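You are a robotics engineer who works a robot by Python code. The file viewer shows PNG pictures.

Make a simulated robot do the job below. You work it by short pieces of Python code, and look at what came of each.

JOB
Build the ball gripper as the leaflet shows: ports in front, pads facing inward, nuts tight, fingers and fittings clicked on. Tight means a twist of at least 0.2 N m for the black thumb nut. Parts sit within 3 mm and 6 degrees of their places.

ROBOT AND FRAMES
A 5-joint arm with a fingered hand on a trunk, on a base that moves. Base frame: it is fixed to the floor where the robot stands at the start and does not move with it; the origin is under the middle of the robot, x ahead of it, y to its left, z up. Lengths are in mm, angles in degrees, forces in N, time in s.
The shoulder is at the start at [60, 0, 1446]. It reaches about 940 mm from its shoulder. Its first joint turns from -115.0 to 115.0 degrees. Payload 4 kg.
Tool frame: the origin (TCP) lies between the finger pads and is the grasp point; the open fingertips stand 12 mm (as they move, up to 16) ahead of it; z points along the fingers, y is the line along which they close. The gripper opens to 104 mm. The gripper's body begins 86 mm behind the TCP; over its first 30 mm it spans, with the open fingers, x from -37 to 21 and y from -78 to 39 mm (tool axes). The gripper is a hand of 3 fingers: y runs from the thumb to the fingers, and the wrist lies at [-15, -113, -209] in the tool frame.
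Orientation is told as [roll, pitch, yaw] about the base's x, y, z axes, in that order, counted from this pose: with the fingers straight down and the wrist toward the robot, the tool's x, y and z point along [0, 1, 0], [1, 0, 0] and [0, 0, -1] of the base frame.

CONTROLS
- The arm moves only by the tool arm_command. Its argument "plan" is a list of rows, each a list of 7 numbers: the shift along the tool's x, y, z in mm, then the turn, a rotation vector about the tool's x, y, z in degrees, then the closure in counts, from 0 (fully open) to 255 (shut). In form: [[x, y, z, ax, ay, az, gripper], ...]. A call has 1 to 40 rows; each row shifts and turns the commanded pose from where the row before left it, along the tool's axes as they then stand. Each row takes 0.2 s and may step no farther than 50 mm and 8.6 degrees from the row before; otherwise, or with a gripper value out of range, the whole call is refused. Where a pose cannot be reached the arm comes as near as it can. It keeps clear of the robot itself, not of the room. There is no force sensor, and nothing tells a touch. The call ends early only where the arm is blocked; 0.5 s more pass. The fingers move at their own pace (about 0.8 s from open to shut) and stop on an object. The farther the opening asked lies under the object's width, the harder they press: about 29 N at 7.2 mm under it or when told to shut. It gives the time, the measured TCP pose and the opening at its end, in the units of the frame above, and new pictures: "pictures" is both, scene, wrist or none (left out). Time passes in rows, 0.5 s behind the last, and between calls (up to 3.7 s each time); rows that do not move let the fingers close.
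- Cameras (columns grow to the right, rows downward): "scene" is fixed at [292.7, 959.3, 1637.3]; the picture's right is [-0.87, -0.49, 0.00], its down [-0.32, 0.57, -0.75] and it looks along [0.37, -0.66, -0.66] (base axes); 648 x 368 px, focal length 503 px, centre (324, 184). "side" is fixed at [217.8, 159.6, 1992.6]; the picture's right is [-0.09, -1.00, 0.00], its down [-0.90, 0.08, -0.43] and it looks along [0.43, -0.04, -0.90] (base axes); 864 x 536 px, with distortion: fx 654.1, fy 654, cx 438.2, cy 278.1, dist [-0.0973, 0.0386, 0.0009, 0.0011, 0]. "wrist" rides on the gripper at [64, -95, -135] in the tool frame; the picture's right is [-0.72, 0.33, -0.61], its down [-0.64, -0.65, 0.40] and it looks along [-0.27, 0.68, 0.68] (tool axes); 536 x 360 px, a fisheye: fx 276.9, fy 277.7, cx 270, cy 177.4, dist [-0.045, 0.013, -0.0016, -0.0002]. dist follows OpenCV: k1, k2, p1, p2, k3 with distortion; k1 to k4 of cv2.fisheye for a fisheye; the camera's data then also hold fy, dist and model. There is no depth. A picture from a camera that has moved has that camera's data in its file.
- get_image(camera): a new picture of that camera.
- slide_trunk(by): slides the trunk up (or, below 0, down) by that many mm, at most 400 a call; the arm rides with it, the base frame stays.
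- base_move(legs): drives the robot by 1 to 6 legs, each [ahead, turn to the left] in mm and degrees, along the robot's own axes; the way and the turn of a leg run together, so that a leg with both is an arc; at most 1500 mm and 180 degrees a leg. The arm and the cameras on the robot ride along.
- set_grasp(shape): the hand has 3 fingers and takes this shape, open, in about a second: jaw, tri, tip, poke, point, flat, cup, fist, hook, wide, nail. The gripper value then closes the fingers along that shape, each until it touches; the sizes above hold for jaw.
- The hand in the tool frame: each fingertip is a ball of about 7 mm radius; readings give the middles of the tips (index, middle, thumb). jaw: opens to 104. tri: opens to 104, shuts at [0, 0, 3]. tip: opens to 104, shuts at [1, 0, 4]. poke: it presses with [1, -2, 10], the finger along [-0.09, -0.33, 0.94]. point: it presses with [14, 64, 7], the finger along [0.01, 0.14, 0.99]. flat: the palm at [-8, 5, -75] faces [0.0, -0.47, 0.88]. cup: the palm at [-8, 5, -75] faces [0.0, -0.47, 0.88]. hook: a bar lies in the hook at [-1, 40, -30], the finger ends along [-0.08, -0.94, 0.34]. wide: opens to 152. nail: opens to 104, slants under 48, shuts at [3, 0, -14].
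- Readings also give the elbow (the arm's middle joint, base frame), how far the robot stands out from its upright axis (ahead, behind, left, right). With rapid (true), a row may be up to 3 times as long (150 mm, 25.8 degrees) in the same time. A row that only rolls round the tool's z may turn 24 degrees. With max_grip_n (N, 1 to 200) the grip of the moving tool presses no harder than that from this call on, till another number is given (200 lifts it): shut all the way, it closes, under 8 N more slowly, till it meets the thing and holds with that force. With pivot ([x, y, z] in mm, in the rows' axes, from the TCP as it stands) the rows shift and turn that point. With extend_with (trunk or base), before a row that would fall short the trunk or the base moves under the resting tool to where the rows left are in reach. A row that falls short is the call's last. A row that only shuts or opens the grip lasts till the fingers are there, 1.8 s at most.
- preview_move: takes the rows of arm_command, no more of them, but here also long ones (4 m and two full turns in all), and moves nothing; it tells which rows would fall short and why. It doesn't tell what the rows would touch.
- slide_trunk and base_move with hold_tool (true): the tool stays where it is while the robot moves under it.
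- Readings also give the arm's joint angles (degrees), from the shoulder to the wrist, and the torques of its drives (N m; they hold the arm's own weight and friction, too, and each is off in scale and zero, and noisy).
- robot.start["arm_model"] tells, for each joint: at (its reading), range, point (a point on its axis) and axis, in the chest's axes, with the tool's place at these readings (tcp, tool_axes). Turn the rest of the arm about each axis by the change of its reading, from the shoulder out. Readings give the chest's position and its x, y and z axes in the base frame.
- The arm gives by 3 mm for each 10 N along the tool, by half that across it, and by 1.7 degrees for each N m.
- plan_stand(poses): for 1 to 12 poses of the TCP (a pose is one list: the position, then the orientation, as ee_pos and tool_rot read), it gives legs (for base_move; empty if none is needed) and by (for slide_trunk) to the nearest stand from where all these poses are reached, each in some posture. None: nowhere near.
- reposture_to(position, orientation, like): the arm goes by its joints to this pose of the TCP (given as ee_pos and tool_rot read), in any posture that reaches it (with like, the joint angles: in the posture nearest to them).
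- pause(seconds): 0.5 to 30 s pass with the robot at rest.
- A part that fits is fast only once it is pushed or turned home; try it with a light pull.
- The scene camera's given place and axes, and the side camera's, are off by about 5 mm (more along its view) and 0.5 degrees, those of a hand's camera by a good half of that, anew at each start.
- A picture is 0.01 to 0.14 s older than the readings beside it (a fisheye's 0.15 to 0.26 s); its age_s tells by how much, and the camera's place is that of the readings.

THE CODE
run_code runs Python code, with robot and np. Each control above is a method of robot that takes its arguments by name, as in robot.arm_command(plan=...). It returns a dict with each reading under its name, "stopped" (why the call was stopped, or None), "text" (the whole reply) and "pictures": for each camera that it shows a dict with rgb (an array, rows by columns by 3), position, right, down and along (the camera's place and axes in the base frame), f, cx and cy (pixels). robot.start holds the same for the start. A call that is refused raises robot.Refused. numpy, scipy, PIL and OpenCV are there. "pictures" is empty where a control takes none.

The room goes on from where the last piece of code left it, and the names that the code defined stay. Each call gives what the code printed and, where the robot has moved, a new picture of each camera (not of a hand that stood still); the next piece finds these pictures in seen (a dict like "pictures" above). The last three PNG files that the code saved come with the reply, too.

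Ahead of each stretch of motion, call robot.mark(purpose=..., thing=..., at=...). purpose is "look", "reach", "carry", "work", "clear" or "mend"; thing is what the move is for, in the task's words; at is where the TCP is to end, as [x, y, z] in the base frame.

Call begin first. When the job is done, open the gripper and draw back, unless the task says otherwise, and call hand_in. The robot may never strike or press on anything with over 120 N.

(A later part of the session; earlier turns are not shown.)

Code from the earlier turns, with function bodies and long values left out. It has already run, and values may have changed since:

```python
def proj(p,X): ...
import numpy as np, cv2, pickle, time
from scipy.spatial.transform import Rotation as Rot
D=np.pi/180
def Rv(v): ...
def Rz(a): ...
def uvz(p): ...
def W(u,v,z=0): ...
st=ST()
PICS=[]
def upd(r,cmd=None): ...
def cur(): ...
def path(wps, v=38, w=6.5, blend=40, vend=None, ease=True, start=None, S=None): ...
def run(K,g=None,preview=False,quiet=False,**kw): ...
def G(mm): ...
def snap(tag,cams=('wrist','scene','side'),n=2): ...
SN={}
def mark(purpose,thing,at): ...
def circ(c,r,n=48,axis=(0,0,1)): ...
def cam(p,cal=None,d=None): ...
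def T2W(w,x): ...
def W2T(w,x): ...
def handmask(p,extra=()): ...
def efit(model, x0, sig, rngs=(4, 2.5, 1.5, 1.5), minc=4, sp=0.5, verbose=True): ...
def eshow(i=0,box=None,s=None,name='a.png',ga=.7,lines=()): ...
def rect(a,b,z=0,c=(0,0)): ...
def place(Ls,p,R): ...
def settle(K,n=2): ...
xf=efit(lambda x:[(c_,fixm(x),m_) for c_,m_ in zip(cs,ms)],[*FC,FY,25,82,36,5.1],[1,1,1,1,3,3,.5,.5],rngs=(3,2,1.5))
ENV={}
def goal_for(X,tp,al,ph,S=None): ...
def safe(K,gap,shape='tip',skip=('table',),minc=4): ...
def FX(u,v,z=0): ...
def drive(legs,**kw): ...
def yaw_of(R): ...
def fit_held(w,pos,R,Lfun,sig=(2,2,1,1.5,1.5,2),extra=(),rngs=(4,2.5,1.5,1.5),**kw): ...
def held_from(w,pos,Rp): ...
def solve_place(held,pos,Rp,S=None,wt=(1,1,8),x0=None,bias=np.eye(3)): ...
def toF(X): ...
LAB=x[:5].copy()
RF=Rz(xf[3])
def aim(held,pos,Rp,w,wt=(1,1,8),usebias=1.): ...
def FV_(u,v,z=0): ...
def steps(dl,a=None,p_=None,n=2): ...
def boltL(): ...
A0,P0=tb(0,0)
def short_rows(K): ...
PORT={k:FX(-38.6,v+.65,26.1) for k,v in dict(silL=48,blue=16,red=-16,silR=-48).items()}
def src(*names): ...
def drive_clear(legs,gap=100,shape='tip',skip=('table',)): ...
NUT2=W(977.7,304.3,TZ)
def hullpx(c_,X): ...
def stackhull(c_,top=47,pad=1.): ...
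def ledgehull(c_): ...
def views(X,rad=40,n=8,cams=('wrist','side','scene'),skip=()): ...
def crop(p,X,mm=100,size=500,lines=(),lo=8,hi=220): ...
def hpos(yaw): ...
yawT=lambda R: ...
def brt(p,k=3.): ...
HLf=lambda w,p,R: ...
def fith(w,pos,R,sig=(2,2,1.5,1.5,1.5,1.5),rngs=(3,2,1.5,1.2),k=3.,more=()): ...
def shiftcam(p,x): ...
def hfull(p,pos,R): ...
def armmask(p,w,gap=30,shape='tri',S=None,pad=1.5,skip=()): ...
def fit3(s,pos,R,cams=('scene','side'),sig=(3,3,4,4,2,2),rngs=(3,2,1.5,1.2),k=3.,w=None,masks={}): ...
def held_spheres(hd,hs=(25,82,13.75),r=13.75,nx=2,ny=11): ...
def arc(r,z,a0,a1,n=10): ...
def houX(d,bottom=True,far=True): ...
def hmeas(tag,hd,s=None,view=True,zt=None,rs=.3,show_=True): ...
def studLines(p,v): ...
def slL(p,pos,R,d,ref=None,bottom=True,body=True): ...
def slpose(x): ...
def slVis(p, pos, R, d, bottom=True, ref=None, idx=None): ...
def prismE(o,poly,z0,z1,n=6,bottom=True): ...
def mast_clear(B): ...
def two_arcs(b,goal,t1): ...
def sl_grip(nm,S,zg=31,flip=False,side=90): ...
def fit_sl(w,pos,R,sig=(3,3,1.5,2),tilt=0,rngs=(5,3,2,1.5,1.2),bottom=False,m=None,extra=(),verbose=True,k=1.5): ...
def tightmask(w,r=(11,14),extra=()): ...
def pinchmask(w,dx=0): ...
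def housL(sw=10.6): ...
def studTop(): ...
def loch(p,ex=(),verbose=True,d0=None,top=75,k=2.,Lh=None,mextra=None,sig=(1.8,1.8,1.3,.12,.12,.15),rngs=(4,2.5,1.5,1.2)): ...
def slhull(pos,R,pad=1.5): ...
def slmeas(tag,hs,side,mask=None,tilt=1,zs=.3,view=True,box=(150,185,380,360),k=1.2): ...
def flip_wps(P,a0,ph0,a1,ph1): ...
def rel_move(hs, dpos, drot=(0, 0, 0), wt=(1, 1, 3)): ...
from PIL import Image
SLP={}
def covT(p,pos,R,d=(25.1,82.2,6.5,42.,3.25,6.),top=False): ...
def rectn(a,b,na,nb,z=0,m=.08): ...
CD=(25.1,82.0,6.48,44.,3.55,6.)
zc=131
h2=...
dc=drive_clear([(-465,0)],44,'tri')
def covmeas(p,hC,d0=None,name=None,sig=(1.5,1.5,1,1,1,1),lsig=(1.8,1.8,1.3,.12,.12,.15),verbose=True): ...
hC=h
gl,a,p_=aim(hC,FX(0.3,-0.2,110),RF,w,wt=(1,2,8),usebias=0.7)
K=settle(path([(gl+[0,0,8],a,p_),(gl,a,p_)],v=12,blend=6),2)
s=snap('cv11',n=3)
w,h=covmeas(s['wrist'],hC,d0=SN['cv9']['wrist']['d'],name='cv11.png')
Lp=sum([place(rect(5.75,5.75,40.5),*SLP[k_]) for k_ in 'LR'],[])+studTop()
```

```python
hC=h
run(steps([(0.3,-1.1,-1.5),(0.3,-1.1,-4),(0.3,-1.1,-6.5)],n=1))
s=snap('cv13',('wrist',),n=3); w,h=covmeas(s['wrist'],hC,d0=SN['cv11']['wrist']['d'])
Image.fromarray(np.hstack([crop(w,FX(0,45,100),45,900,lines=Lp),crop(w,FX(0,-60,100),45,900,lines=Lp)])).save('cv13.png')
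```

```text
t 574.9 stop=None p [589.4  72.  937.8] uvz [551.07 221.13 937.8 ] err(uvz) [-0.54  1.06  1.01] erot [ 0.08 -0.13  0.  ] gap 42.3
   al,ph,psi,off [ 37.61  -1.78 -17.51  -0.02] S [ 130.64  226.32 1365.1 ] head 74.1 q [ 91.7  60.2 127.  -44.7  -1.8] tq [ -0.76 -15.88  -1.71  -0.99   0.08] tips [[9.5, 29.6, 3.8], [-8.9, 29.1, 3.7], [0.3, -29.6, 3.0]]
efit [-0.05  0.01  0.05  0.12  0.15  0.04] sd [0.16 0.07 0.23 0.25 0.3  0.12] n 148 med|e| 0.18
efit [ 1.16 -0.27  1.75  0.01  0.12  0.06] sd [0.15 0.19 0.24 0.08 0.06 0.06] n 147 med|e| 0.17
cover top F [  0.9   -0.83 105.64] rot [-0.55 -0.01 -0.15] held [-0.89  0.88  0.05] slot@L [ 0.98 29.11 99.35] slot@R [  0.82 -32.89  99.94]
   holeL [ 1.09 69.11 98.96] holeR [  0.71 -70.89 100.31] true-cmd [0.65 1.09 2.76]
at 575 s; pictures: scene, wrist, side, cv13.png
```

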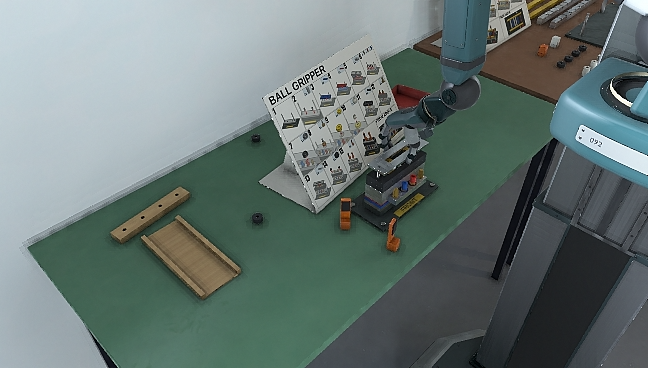

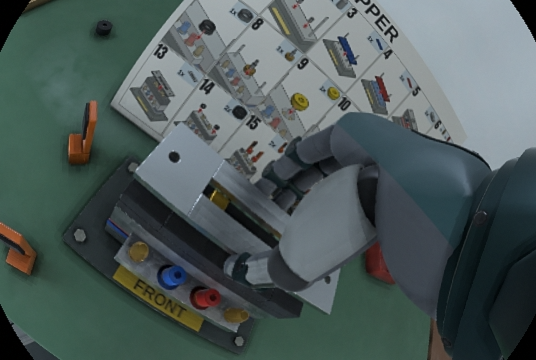

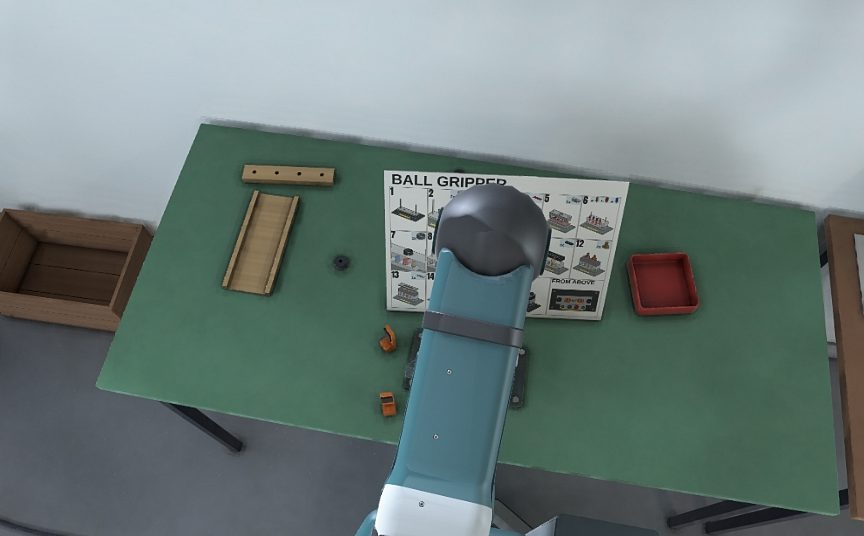

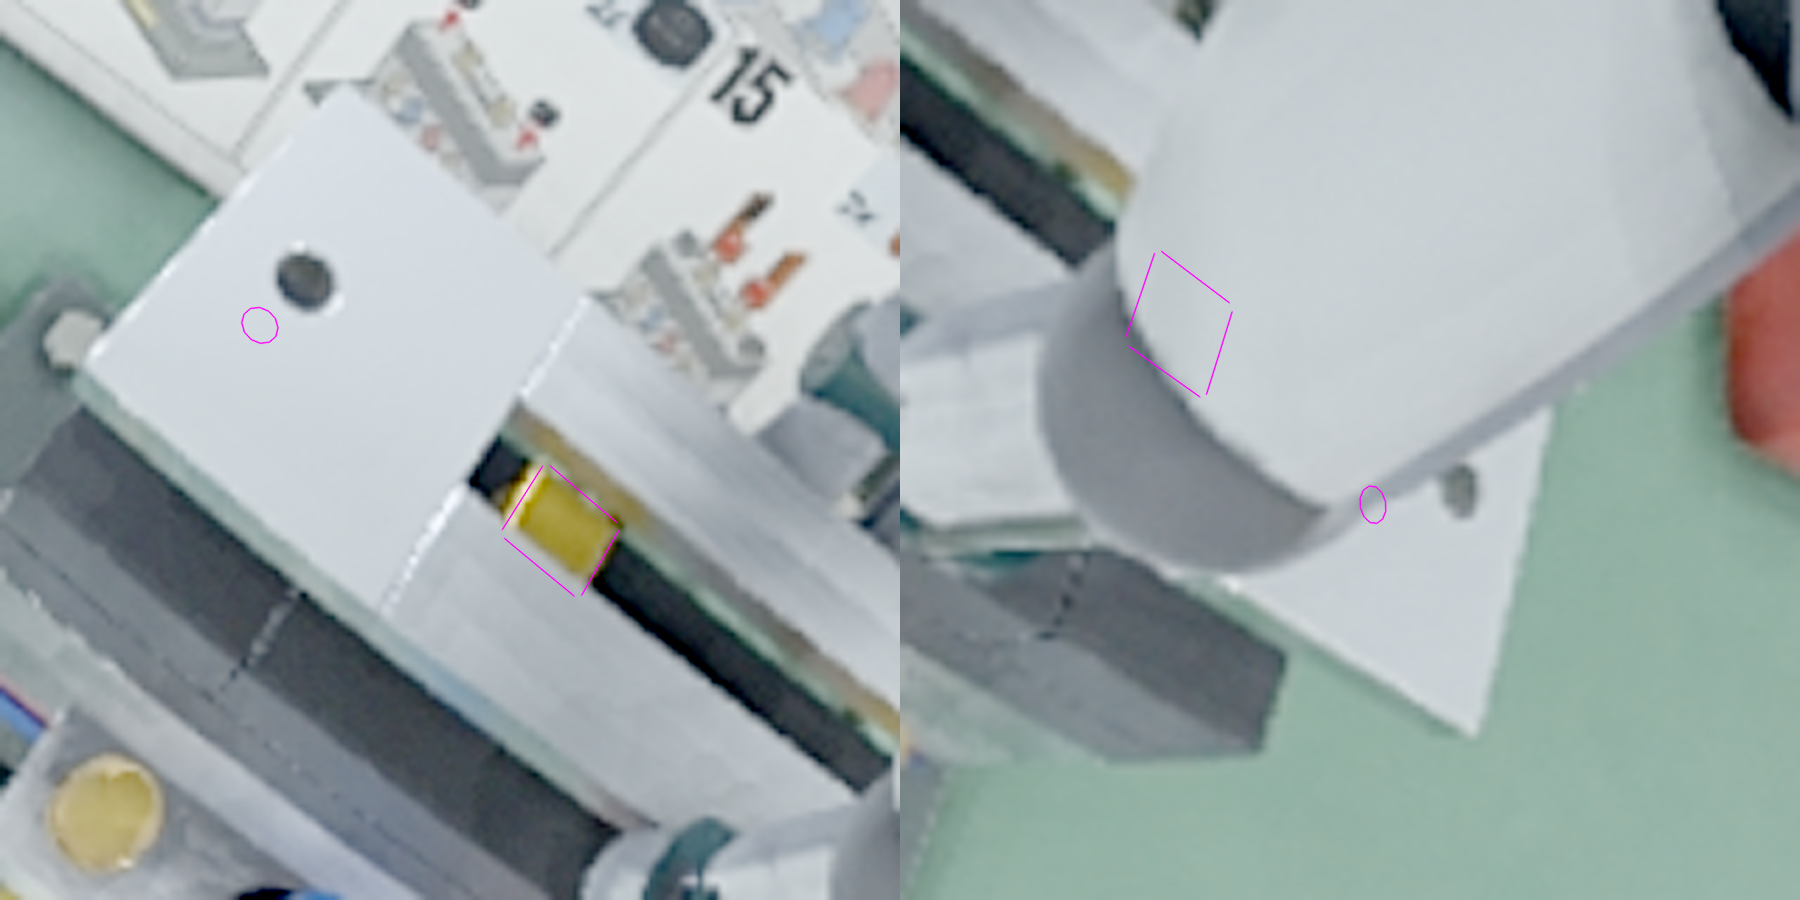

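```python
hC=h
run(steps([(-0.6,0.5,-1.0),(-0.6,0.5,-2.8)],n=2))
s=snap('cv14',('wrist',),n=3); w,h=covmeas(s['wrist'],hC,d0=SN['cv13']['wrist']['d'])
Image.fromarray(np.hstack([crop(w,FX(0,45,100),45,900,lines=Lp),crop(w,FX(0,-60,100),45,900,lines=Lp)])).save('cv14.png')
```

```text
t 575.7 stop=None p [590.1  72.  934.4] uvz [551.74 221.31 934.4 ] err(uvz) [0.74 0.74 0.41] erot [ 0.08 -0.03 -0.06] gap 42.3
   al,ph,psi,off [ 37.51  -1.76 -17.48  -0.04] S [ 130.74  226.35 1365.1 ] head 74.1 q [ 91.6  60.9 126.5 -45.   -1.7] tq [ -0.34 -16.66  -1.    -0.9    0.07] tips [[9.5, 29.6, 3.8], [-8.9, 29.1, 3.7], [0.3, -29.6, 3.0]]
efit [-0.06  0.01  0.01  0.46  0.1  -0.14] sd [0.17 0.07 0.24 0.26 0.29 0.13] n 151 med|e| 0.21
efit [-0.03  0.7  -0.03 -0.01  0.08  0.05] sd [0.16 0.19 0.27 0.08 0.07 0.05] n 124 med|e| 0.12
cover top F [  0.12  -0.02 100.47] rot [-0.15  0.26 -0.3 ] held [-0.9   0.82  0.04] slot@L [ 0.25 29.96 94.39] slot@R [ -0.08 -32.04  94.55]
   holeL [ 0.46 69.96 94.28] holeR [ -0.28 -70.04  94.65] true-cmd [0.53 1.41 0.38]
at 576 s; pictures: scene, wrist, side, cv14.png
```

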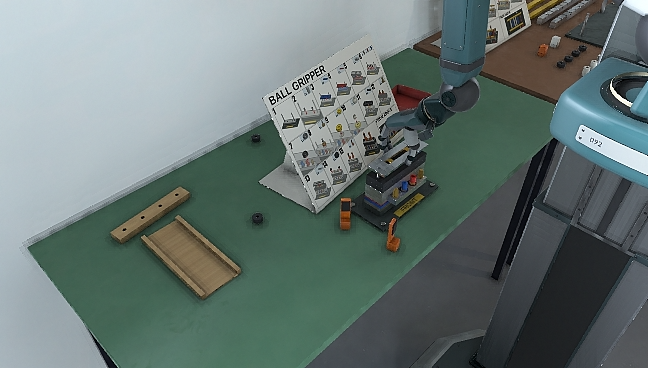

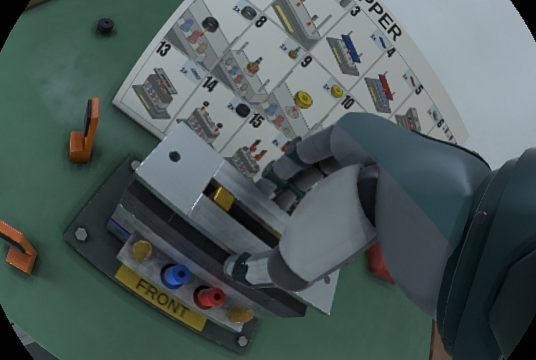

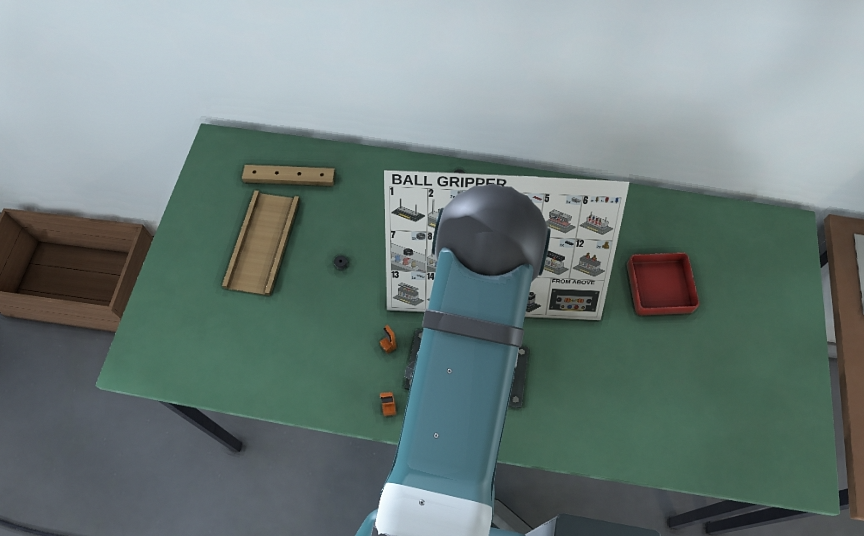

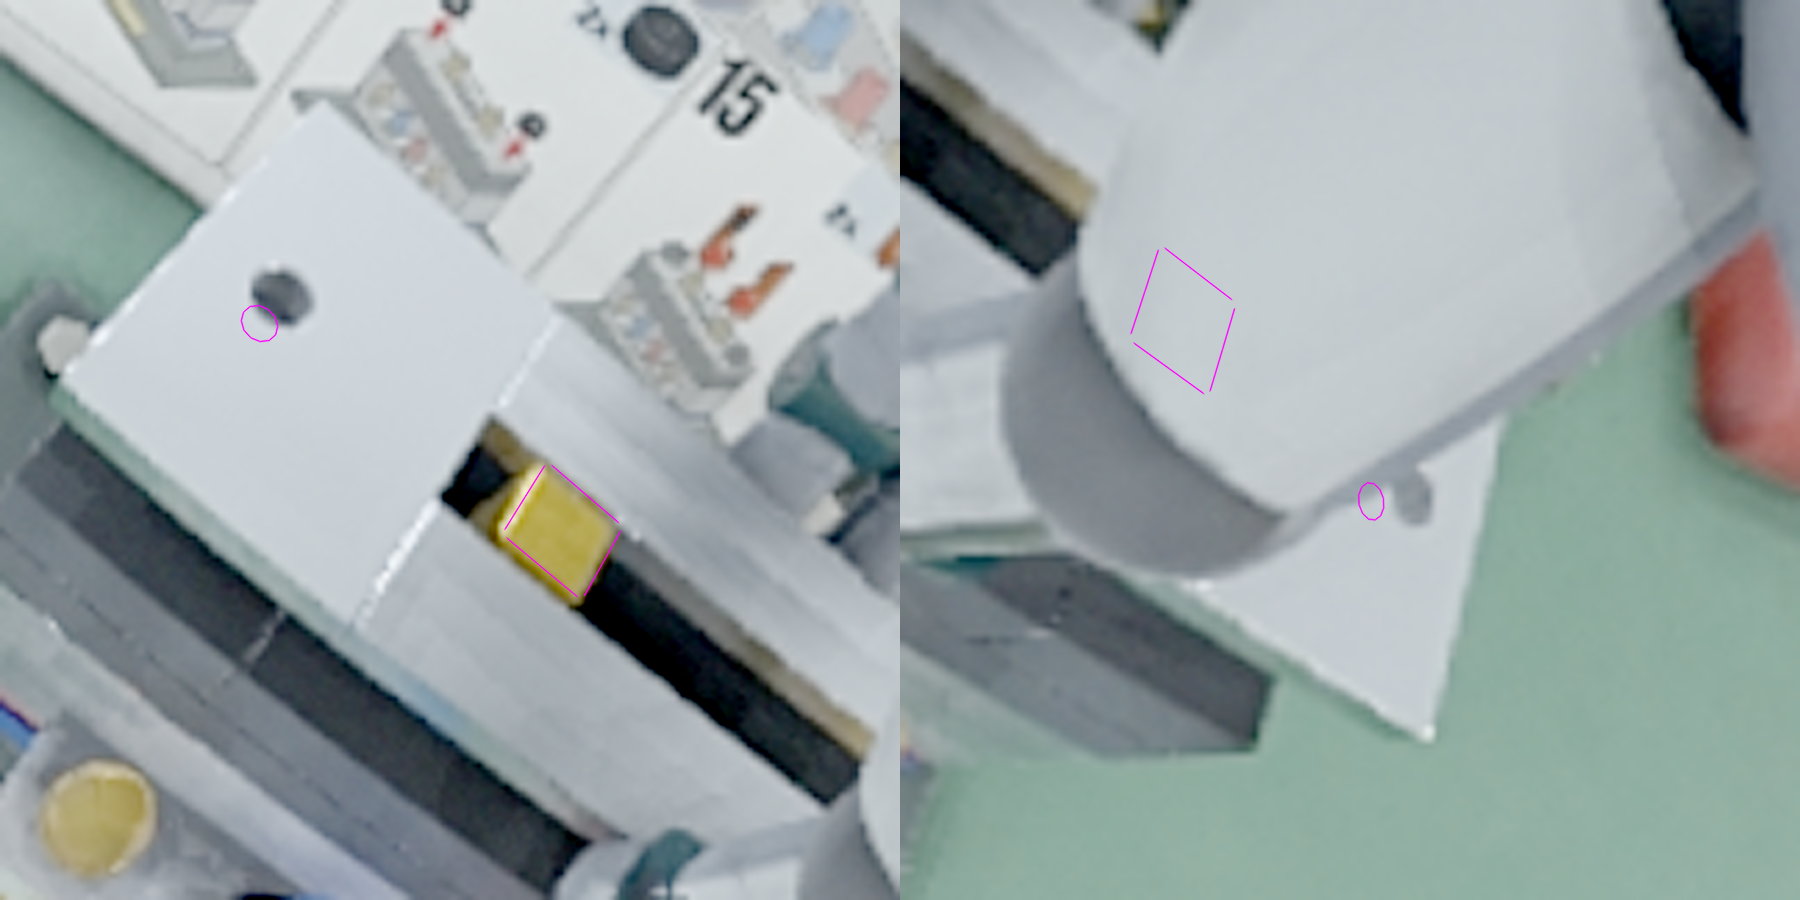

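```python
hC=h
run(steps([(0,0,-2),(0,0,-4),(0,0,-6)],n=1))
if st.tq[5]<-.6 and (st.p-st.cp)[2]<2.2:
    run(steps([(0,0,-3.5),(0,0,-7),(0,0,-10),(0,0,-12.5),(0,0,-14)],n=1))
s=snap('cv15',n=3); w,h=covmeas(s['wrist'],hC,d0=SN['cv14']['wrist']['d'],name='cv15.png')
```

```text
t 576.6 stop=None p [590.1  71.3 927.5] uvz [551.92 220.64 927.5 ] err(uvz) [ 0.92  0.06 -0.49] erot [ 0.08 -0.03 -0.06] gap 42.3
   al,ph,psi,off [ 37.51  -1.85 -17.6    0.04] S [ 130.74  226.35 1365.1 ] head 74.1 q [ 91.5  61.9 125.8 -45.2  -1.7] tq [ -0.28 -15.84  -1.46  -1.07   0.06] tips [[9.5, 29.6, 3.8], [-8.9, 29.1, 3.7], [0.3, -29.6, 3.0]]
t 578.0 stop=None p [589.6  72.1 915.1] uvz [551.24 221.28 915.1 ] err(uvz) [0.23 0.71 1.11] erot [ 0.28 -0.23  0.14] gap 42.5
   al,ph,psi,off [ 37.71  -1.96 -17.69   0.38] S [ 130.54  226.3  1365.11] head 74.1 q [ 91.5  64.5 124.2 -46.2  -1.7] tq [ -0.46 -15.36  -0.63  -0.68   0.1 ] tips [[9.5, 29.6, 3.8], [-8.9, 29.1, 3.7], [0.3, -29.6, 3.0]]
efit [ 0.37  0.07 -0.3  -0.8  -0.33  0.01] sd [0.18 0.07 0.25 0.3  0.38 0.14] n 129 med|e| 0.23
efit [-0.22  0.73  0.57 -0.05  0.01 -0.13] sd [0.15 0.21 0.23 0.1  0.07 0.06] n 110 med|e| 0.09
cover top F [-0.24  0.09 81.47] rot [-0.66 -0.55 -0.28] held [-0.72  1.15  0.34] slot@L [-0.04 30.02 75.12] slot@R [ -0.34 -31.98  75.84]
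   holeL [ 0.15 70.02 74.66] holeR [ -0.53 -69.97  76.28] true-cmd [-0.17  1.36  1.68]
at 578 s; pictures: scene, wrist, side, cv15.png
```

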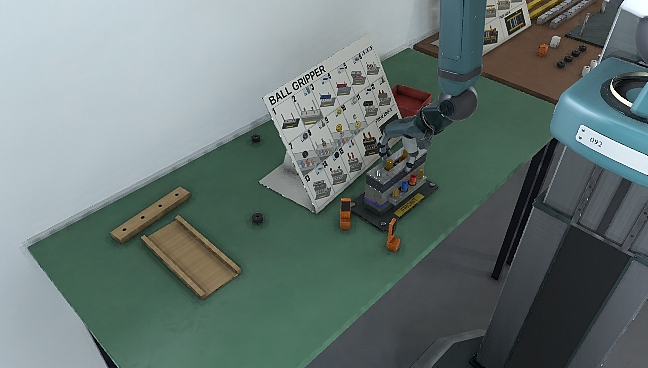

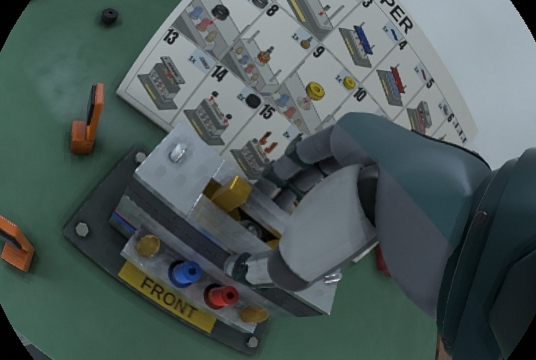

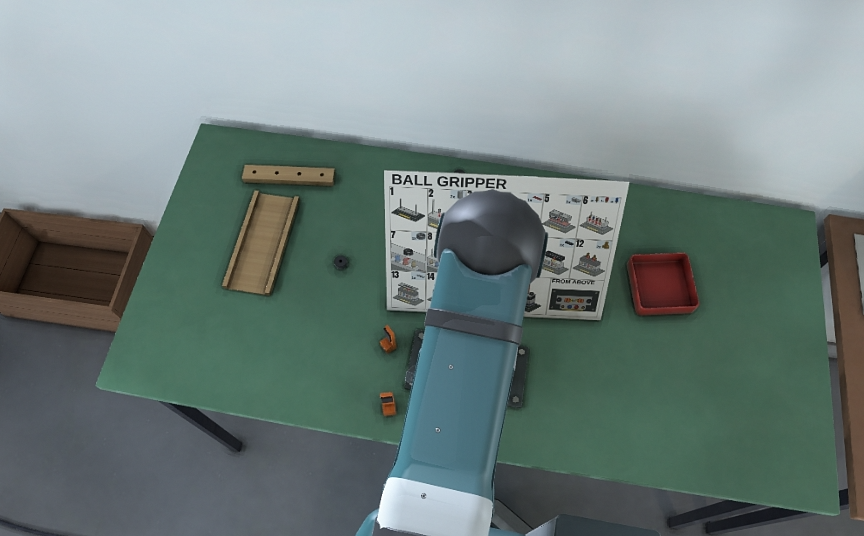

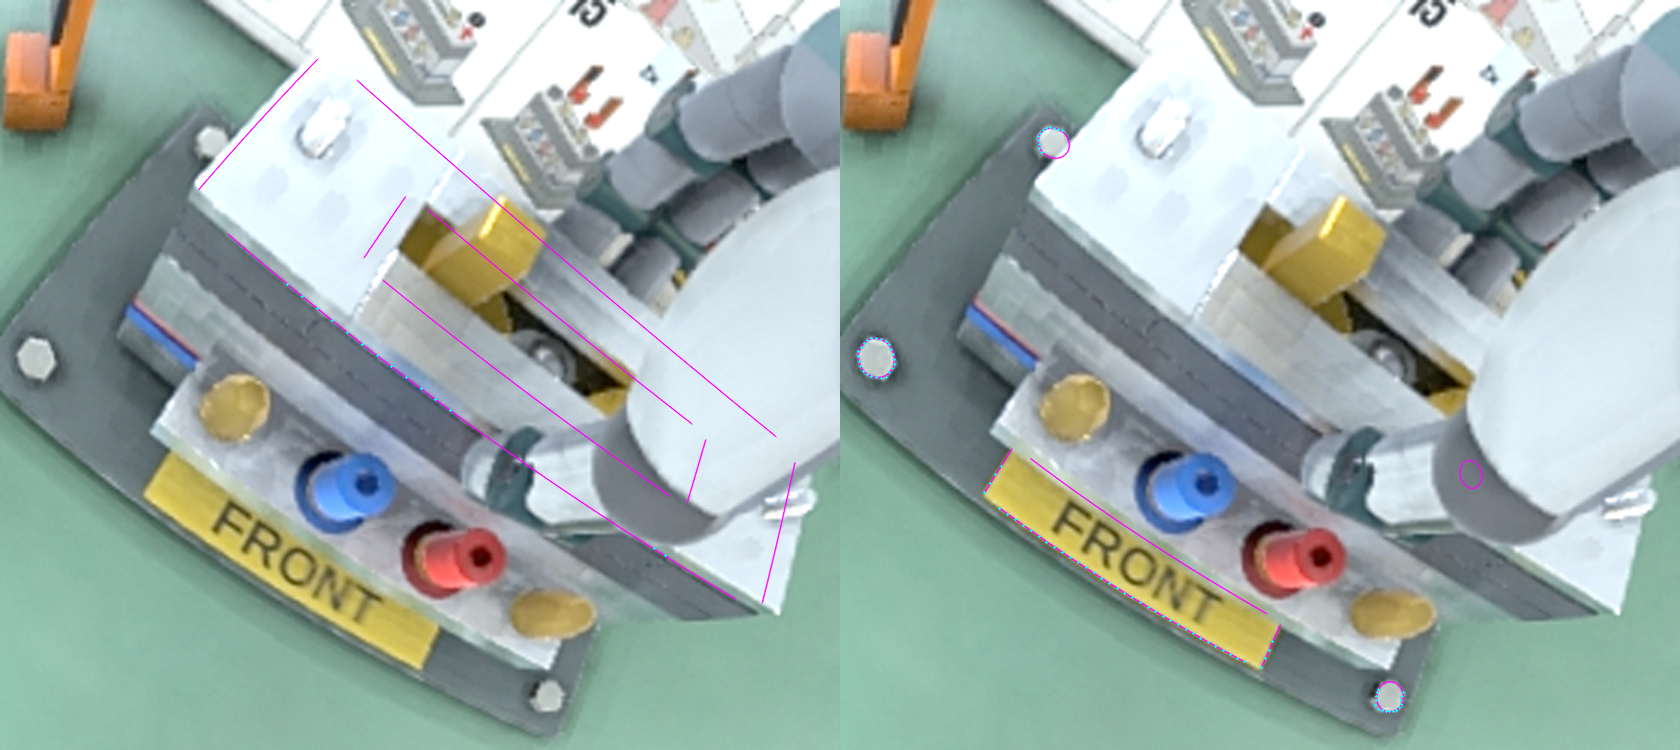

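```python
HELD=None
k=cur(); gl=st.cp+[0,0,48]
mark('clear','grey slotted cover',gl)
K=np.vstack([[k]*2,path([(gl,k[3],k[4])],v=22)])
run(K,g=G(64))
s=snap('cv16',n=3); p=s['wrist']
w=loch(p,top=81,Lh=place(covT(cam(p),FX(0,0,80.5),RF,CD),FX(0,0,80.5),RF)[:0]+housL()[:1],ex=[[circ(FX(0,0,81),90)]]) if 0 else None
c0=cam(p,None,SN['cv15']['wrist']['d'])
postH=[[np.vstack(place(rect(7,7,20)+rect(7,7,41),*SLP[k_]))] for k_ in 'LR']
ex=[hullpx(c0,e_) for e_ in postH]+[hullpx(c0,[circ(FX(0,v,80),5),circ(FX(0,v,95.5),4.5)]) for v in (70,-70)]
m1=handmask(p,ex); m2=handmask(p,[stackhull(c0,81),ledgehull(c0),hullpx(c0,[circ(PORT[k_],9) for k_ in PORT]+[circ(PORT[k_]+[0,0,24],9) for k_ in PORT])])
Lb=place(boltL()+rect(LAB[2],LAB[3],LAB[4],LAB[:2]),xf[:3],RF); pb=brt(p,1.5)
Lc=rectn(25.1,82,12,40)+rectn(6.48,44,5,26)
x=efit(lambda x:[(cam(pb,None,x[:6]),place(Lc,FX(x[6],x[7],80.5+x[8]),RF@Rv(x[9:]*D)),m1),(cam(pb,None,x[:6]),Lb,m2)],np.r_[SN['cv15']['wrist']['d'],np.zeros(6)],(1.5,1.5,1.2,.1,.1,.15,.5,.5,1.5,1,1,.5),minc=3)
Image.fromarray(np.hstack([eshow(0,name=None,box=(70,110,350,360),s=3),crop(s['scene'],FX(0,0,70),95,750)])).save('cv16.png')
```

```text
t 580.2 stop=None p [590.   71.4 961. ] uvz [551.8  220.71 961.  ] err(uvz) [ 0.8   0.13 -0.99] erot [ 0.08 -0.03 -0.06] gap 64.7
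   al,ph,psi,off [ 37.51  -1.83 -17.57   0.02] S [ 130.45  226.27 1365.1 ] head 74.1 q [ 91.6  55.8 129.6 -42.9  -1.8] tq [ -0.44 -14.54  -1.45  -0.57   0.05] tips [[9.1, 39.6, 4.5], [-8.7, 38.5, 4.1], [-0.1, -39.3, 3.6]]
efit [-0.38  0.66 -0.51  0.   -0.   -0.05 -0.29  0.32  0.94 -0.8   0.18 -0.33] sd [0.24 0.26 0.29 0.09 0.09 0.06 0.25 0.21 0.43 0.32 0.36 0.18] n 202 med|e| 0.16
at 580 s; pictures: scene, wrist, side, cv16.png
```

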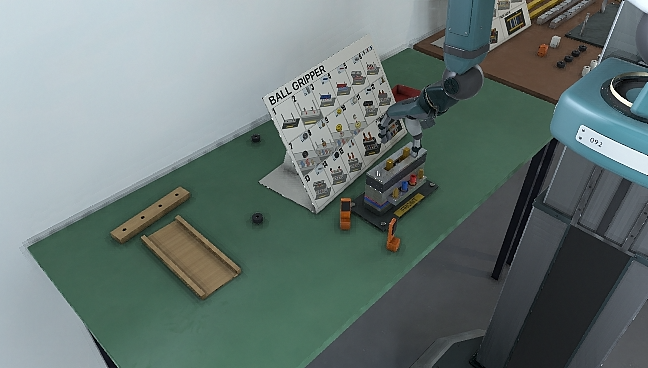

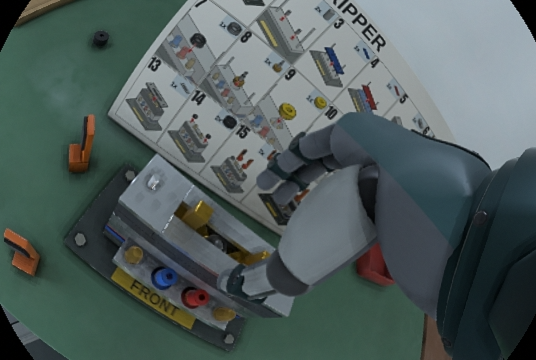

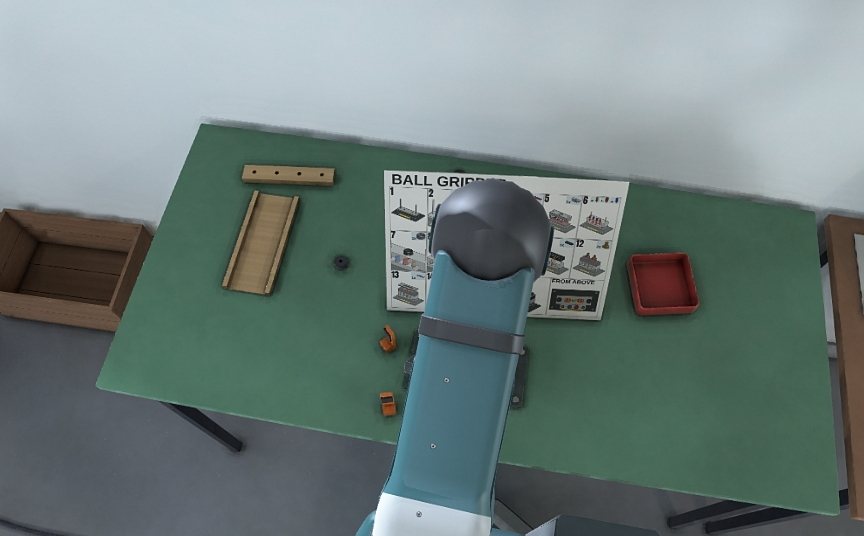

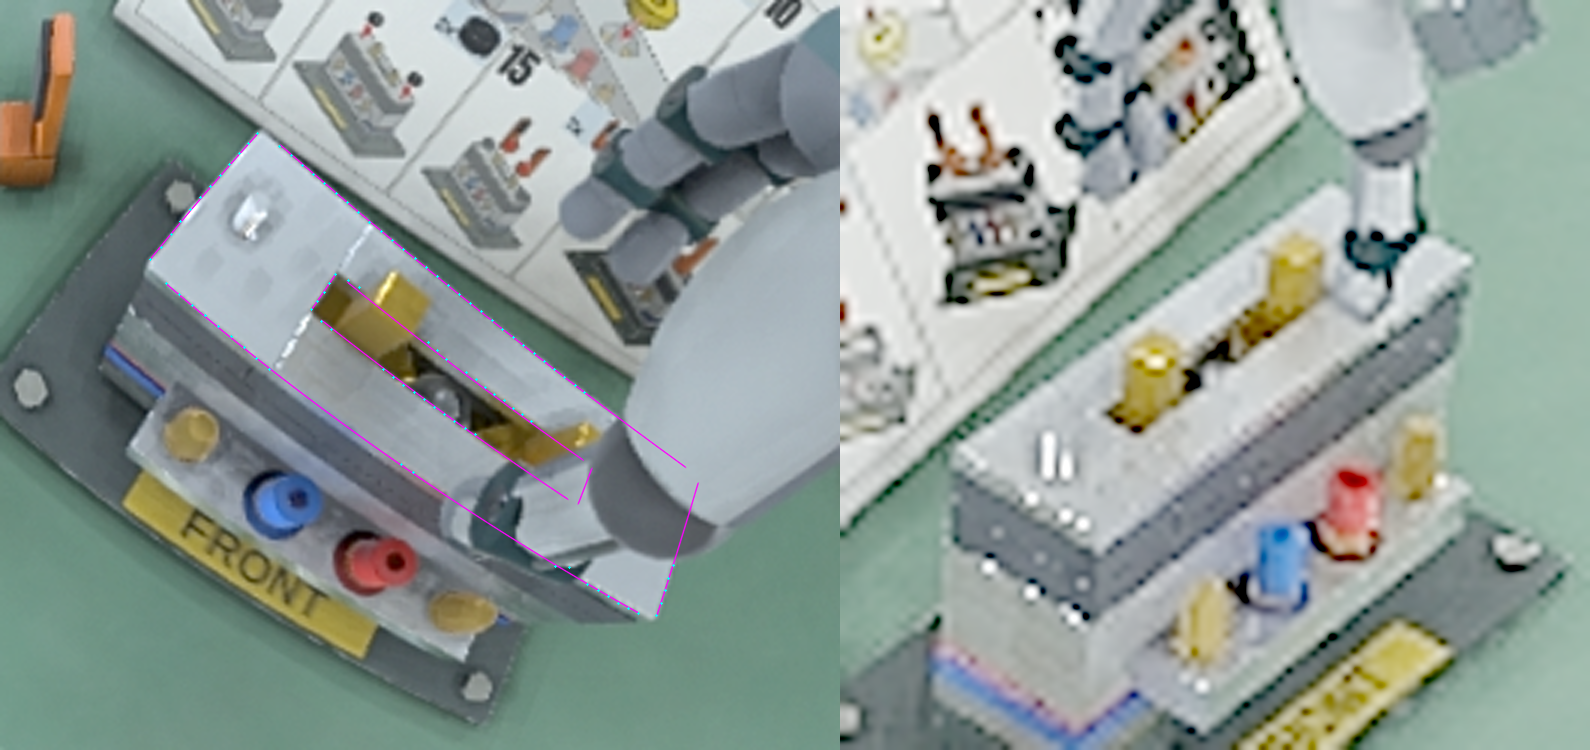

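```python
src('nutL','pinchmask','tightmask','brt','findedges')
N1=W(727.7,509.2,807)
vs=views(N1,n=12); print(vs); v2=views(NUT2,n=6); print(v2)
ims=[crop(PICS[v[1]],N1,22,450,lo=8,hi=140) for v in vs[:8]]+[crop(PICS[v[1]],NUT2-[0,0,7],22,450,lo=8,hi=140) for v in v2[:4]]
Image.fromarray(np.vstack([np.hstack(ims[i:i+4]) for i in (0,4,8)])).save('nu0.png')
```

```text
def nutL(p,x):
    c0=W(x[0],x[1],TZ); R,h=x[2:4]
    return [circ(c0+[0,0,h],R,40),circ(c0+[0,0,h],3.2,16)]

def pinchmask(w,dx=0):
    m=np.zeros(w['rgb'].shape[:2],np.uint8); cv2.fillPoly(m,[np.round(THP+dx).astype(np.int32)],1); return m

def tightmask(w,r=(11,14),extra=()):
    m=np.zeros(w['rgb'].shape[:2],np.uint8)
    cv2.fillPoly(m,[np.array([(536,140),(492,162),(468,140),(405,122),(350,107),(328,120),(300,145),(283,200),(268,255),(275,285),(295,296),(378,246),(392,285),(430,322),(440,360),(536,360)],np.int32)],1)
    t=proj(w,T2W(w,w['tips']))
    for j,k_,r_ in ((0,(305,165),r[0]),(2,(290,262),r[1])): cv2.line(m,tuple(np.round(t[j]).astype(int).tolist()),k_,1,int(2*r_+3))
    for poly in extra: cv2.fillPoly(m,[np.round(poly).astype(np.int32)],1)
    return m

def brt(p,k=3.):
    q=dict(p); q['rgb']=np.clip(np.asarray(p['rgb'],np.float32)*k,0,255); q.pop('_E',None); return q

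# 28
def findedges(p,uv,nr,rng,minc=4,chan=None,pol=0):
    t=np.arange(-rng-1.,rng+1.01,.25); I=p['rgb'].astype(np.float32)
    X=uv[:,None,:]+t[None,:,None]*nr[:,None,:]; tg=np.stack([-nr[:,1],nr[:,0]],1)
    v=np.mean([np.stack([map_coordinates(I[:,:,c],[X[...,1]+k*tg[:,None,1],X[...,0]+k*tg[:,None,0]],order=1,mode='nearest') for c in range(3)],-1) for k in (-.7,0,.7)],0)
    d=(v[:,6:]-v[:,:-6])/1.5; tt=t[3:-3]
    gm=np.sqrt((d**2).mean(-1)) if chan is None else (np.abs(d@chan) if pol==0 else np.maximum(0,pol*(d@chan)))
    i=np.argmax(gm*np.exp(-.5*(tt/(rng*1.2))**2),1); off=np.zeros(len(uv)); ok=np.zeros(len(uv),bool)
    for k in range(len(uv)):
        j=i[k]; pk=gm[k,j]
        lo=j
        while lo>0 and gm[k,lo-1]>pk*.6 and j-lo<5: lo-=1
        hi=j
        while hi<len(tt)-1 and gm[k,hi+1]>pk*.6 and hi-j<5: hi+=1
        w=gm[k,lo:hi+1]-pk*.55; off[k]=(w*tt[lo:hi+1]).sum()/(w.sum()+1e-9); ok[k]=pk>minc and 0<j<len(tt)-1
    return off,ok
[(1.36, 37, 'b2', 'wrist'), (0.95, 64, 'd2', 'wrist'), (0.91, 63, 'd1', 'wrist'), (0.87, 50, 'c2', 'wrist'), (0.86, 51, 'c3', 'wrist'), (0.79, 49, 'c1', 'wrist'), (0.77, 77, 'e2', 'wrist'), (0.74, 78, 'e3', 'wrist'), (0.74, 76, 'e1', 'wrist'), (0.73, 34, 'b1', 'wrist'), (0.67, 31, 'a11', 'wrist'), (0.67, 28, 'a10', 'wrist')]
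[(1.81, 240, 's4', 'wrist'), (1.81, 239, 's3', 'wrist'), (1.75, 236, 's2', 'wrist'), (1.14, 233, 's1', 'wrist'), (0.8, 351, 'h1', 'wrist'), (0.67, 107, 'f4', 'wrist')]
at 580 s; pictures: nu0.png
```

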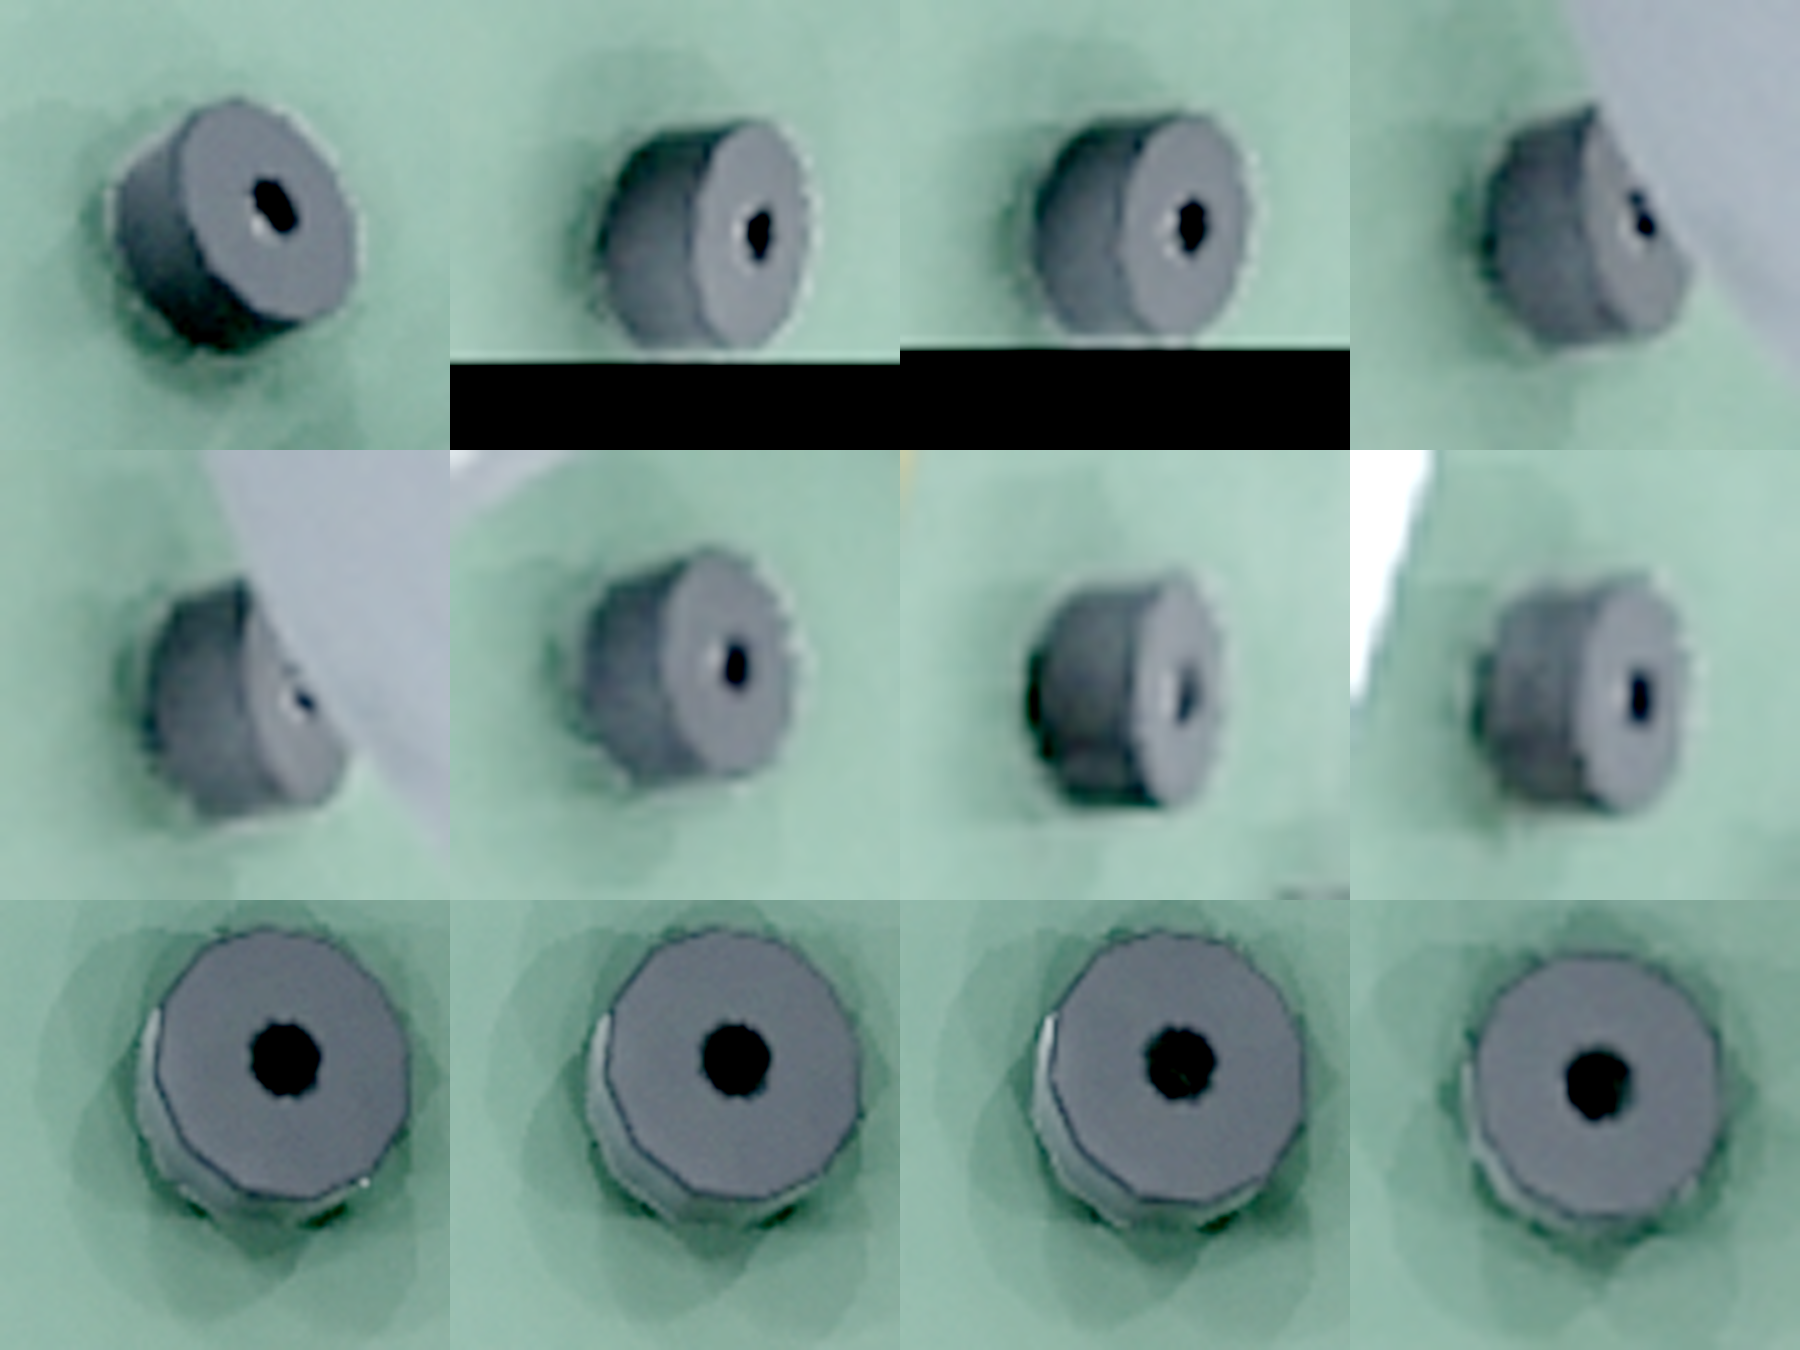

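```python
ENV['stack']=(FX(0,0,23.5),RF,np.array([25,82,57.]))
print(uvz(ENV['stack'][0]),ENV['stack'][0][2]+57)
def nutM(p,c,R,af=12.,h=14.,sel=None,hole=True):
    # c: middle of the top face; R: axes (x through a flat)
    rc=af/np.cos(15*D); an=(np.arange(13)*30-15)*D; V=np.c_[rc*np.cos(an),rc*np.sin(an),np.zeros(13)]
    o=(np.array(p['position'])-c)@R; vis=[o[0]*np.cos(30*i*D)+o[1]*np.sin(30*i*D)>af for i in range(12)]
    t=np.linspace(.15,.85,4)[:,None]
    L=[V[i]+t*(V[i+1]-V[i]) for i in range(12)]
    L+=[V[i]+t*(V[i+1]-V[i])-[0,0,h] for i in range(12) if vis[i]]
    L+=[V[i]-np.linspace(.1,.9,6)[:,None]*[0,0,h] for i in range(12) if vis[i]!=vis[i-1]]
    if hole: L.append(circ([0,0,0],3.25,14))
    return L
def fit_nut(w,c,R=None,sig=(3,3,1.5,15),tilt=0.01,m=None,k=2.5,rngs=(4,2.5,1.5,1.2),verbose=True,search=True,hole=True):
    R=np.eye(3) if R is None else R; m=handmask(w) if m is None else m; wb=brt(w,k); best=None
    for a0 in ((-10,0,10) if search else (0,)):
        R0_=R@Rz(a0); Ll=nutM(w,c,R0_,hole=hole); c0=c-R0_@[0,0,5]
        def mk_(x): R2=Rv(np.r_[x[4],x[5],0]*D)@R0_@Rz(x[3]); return c0+x[:3]+R2@[0,0,5],R2
        x=efit(lambda x:[(wb,place(Ll,*mk_(x)),m)],np.zeros(6),np.r_[sig,tilt,tilt],rngs=rngs,verbose=False,minc=3)
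        t,nr,ok=efit.dat[0]; e=((proj(wb,np.vstack(efit.M[0][1]))-t)*nr).sum(1)[ok]; sc=np.mean(np.minimum(np.abs(e),.6))
        if best is None or sc<best[0]: best=(sc,mk_(x),efit.dat,efit.M,efit.sd,ok.sum())
    efit.dat,efit.M=best[2],best[3]; c,R=best[1]
    if verbose: print('nut top',uvz(c),'phase %.1f'%((np.degrees(np.arctan2(R[1,0],R[0,0]))+15)%30-15),'tilt',uvz(R[:,2])[:2]/D,'score %.2f'%best[0],'n',best[5],'sd',best[4].round(2))
    return c,R
N1T=W(727.7,509.2,814)
for i in (37,): fit_nut(cam(PICS[i]),N1T,sig=(3,3,.7,15))
for i in (240,239): fit_nut(cam(PICS[i]),W(977.7,304.3,814),sig=(3,3,.7,15))
TP=np.array([.5,.3,3.6])
gl=goal_for(N1T-[0,0,4.6],TP,A0,P0); pre=gl+[0,0,26]
K=settle(path([(W(610,420,955),A0,P0),(pre+[0,0,45],A0,P0),(pre,A0,P0)],v=42,blend=[80,40]),2)
ok=safe(K,44,'tip',skip=('table',)); print(short_rows(K))
```

```text
[552.22 221.09 857.38] 914.3841479399601
nut top [727.93 508.2  813.65] phase -1.7 tilt [ 0. -0.] score 0.35 n 92 sd [0.55 0.1  0.48 2.07 0.01 0.01]
nut top [978.01 303.91 816.46] phase -4.9 tilt [-0.  0.] score 0.39 n 94 sd [0.12 0.09 0.36 1.4  0.01 0.01]
nut top [977.85 303.82 816.46] phase -2.6 tilt [-0.  0.] score 0.36 n 94 sd [0.11 0.09 0.37 1.36 0.01 0.01]
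clear [(16.4, 'nut1', 'index', 11), (17.5, 'postL', 'thumb', 1), (19.2, 'studL', 'thumb', 2), (31.4, 'stack', 'thumb', 2)] reach 632 n 14 OK (array([ 65.,  56.,  63., -42.,  -2.]), array([ 89.,  88., 129.,  -8.,  -0.]))
([], 'every row is in reach')
at 580 s; pictures: scene, wrist, side
```

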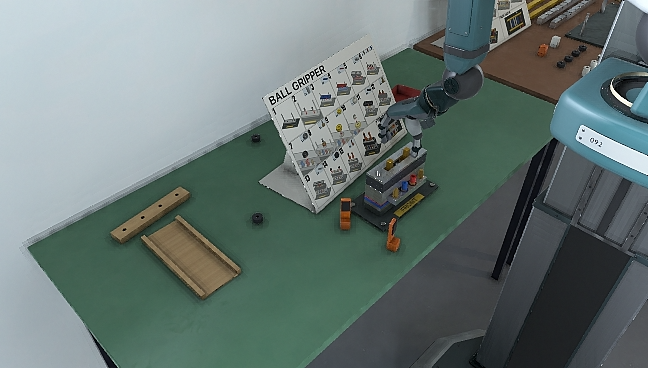

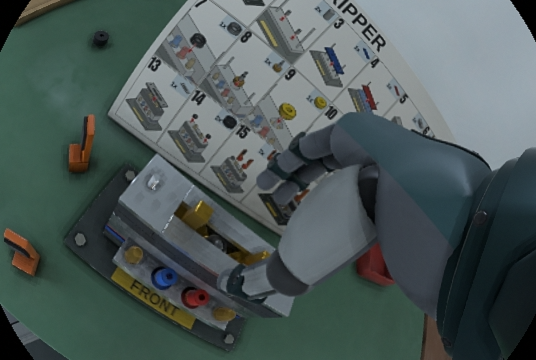

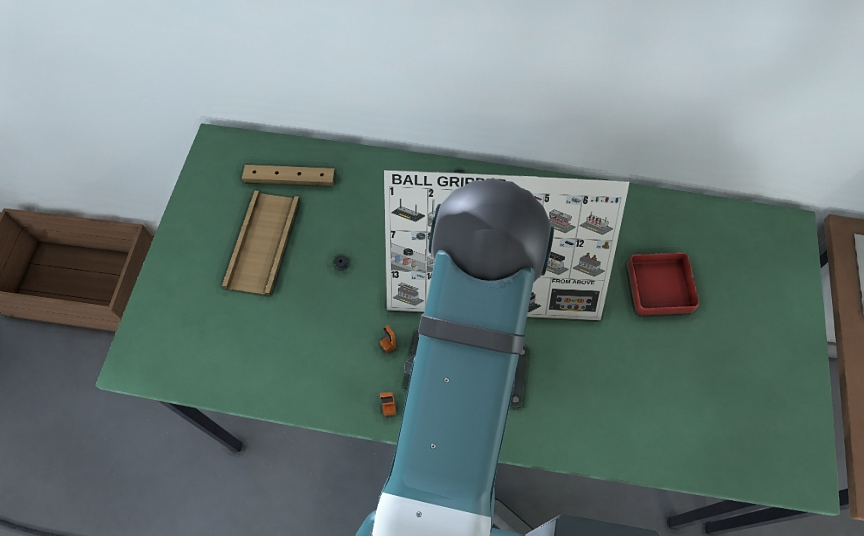

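```python
mark('reach','black thumb nut',gl)
r=robot.set_grasp(shape='tip'); upd(r); st.g=0
run(K,g=list(np.minimum(G(38),np.linspace(20,G(38)*1.7,len(K)))))
s=snap('nu1',n=3); w=cam(s['wrist'])
c,Rn=fit_nut(w,N1T,sig=(3,3,.5,15),m=tightmask(w)); print(W2T(w,c),'tool yaw',yaw_of(st.R))
eshow(0,name='nu1.png')
```

```text
t 584.3 stop=None p [835.6 305.2 838.3] uvz [729.03 509.8  838.3 ] err(uvz) [ 1.4   1.18 -0.7 ] erot [ 0.31  0.03 -0.19] gap 36.3
   al,ph,psi,off [37.1   0.31  9.06  0.14] S [ 130.42  226.37 1365.1 ] head 74.1 q [64.9 88.6 61.7 -7.5  0.4] tq [ -0.27 -21.01  -5.22  -0.69   0.02] tips [[-0.3, 24.8, 4.3], [-9.4, -3.9, -47.5], [0.7, -26.8, 2.4]]
nut top [728.36 507.51 814.15] phase 3.0 tilt [-0. -0.] score 0.31 n 63 sd [0.31 0.14 0.45 2.62 0.01 0.01]
[-1.96 -1.57 24.13] tool yaw 8.9
at 584 s; pictures: scene, wrist, side, nu1.png
```

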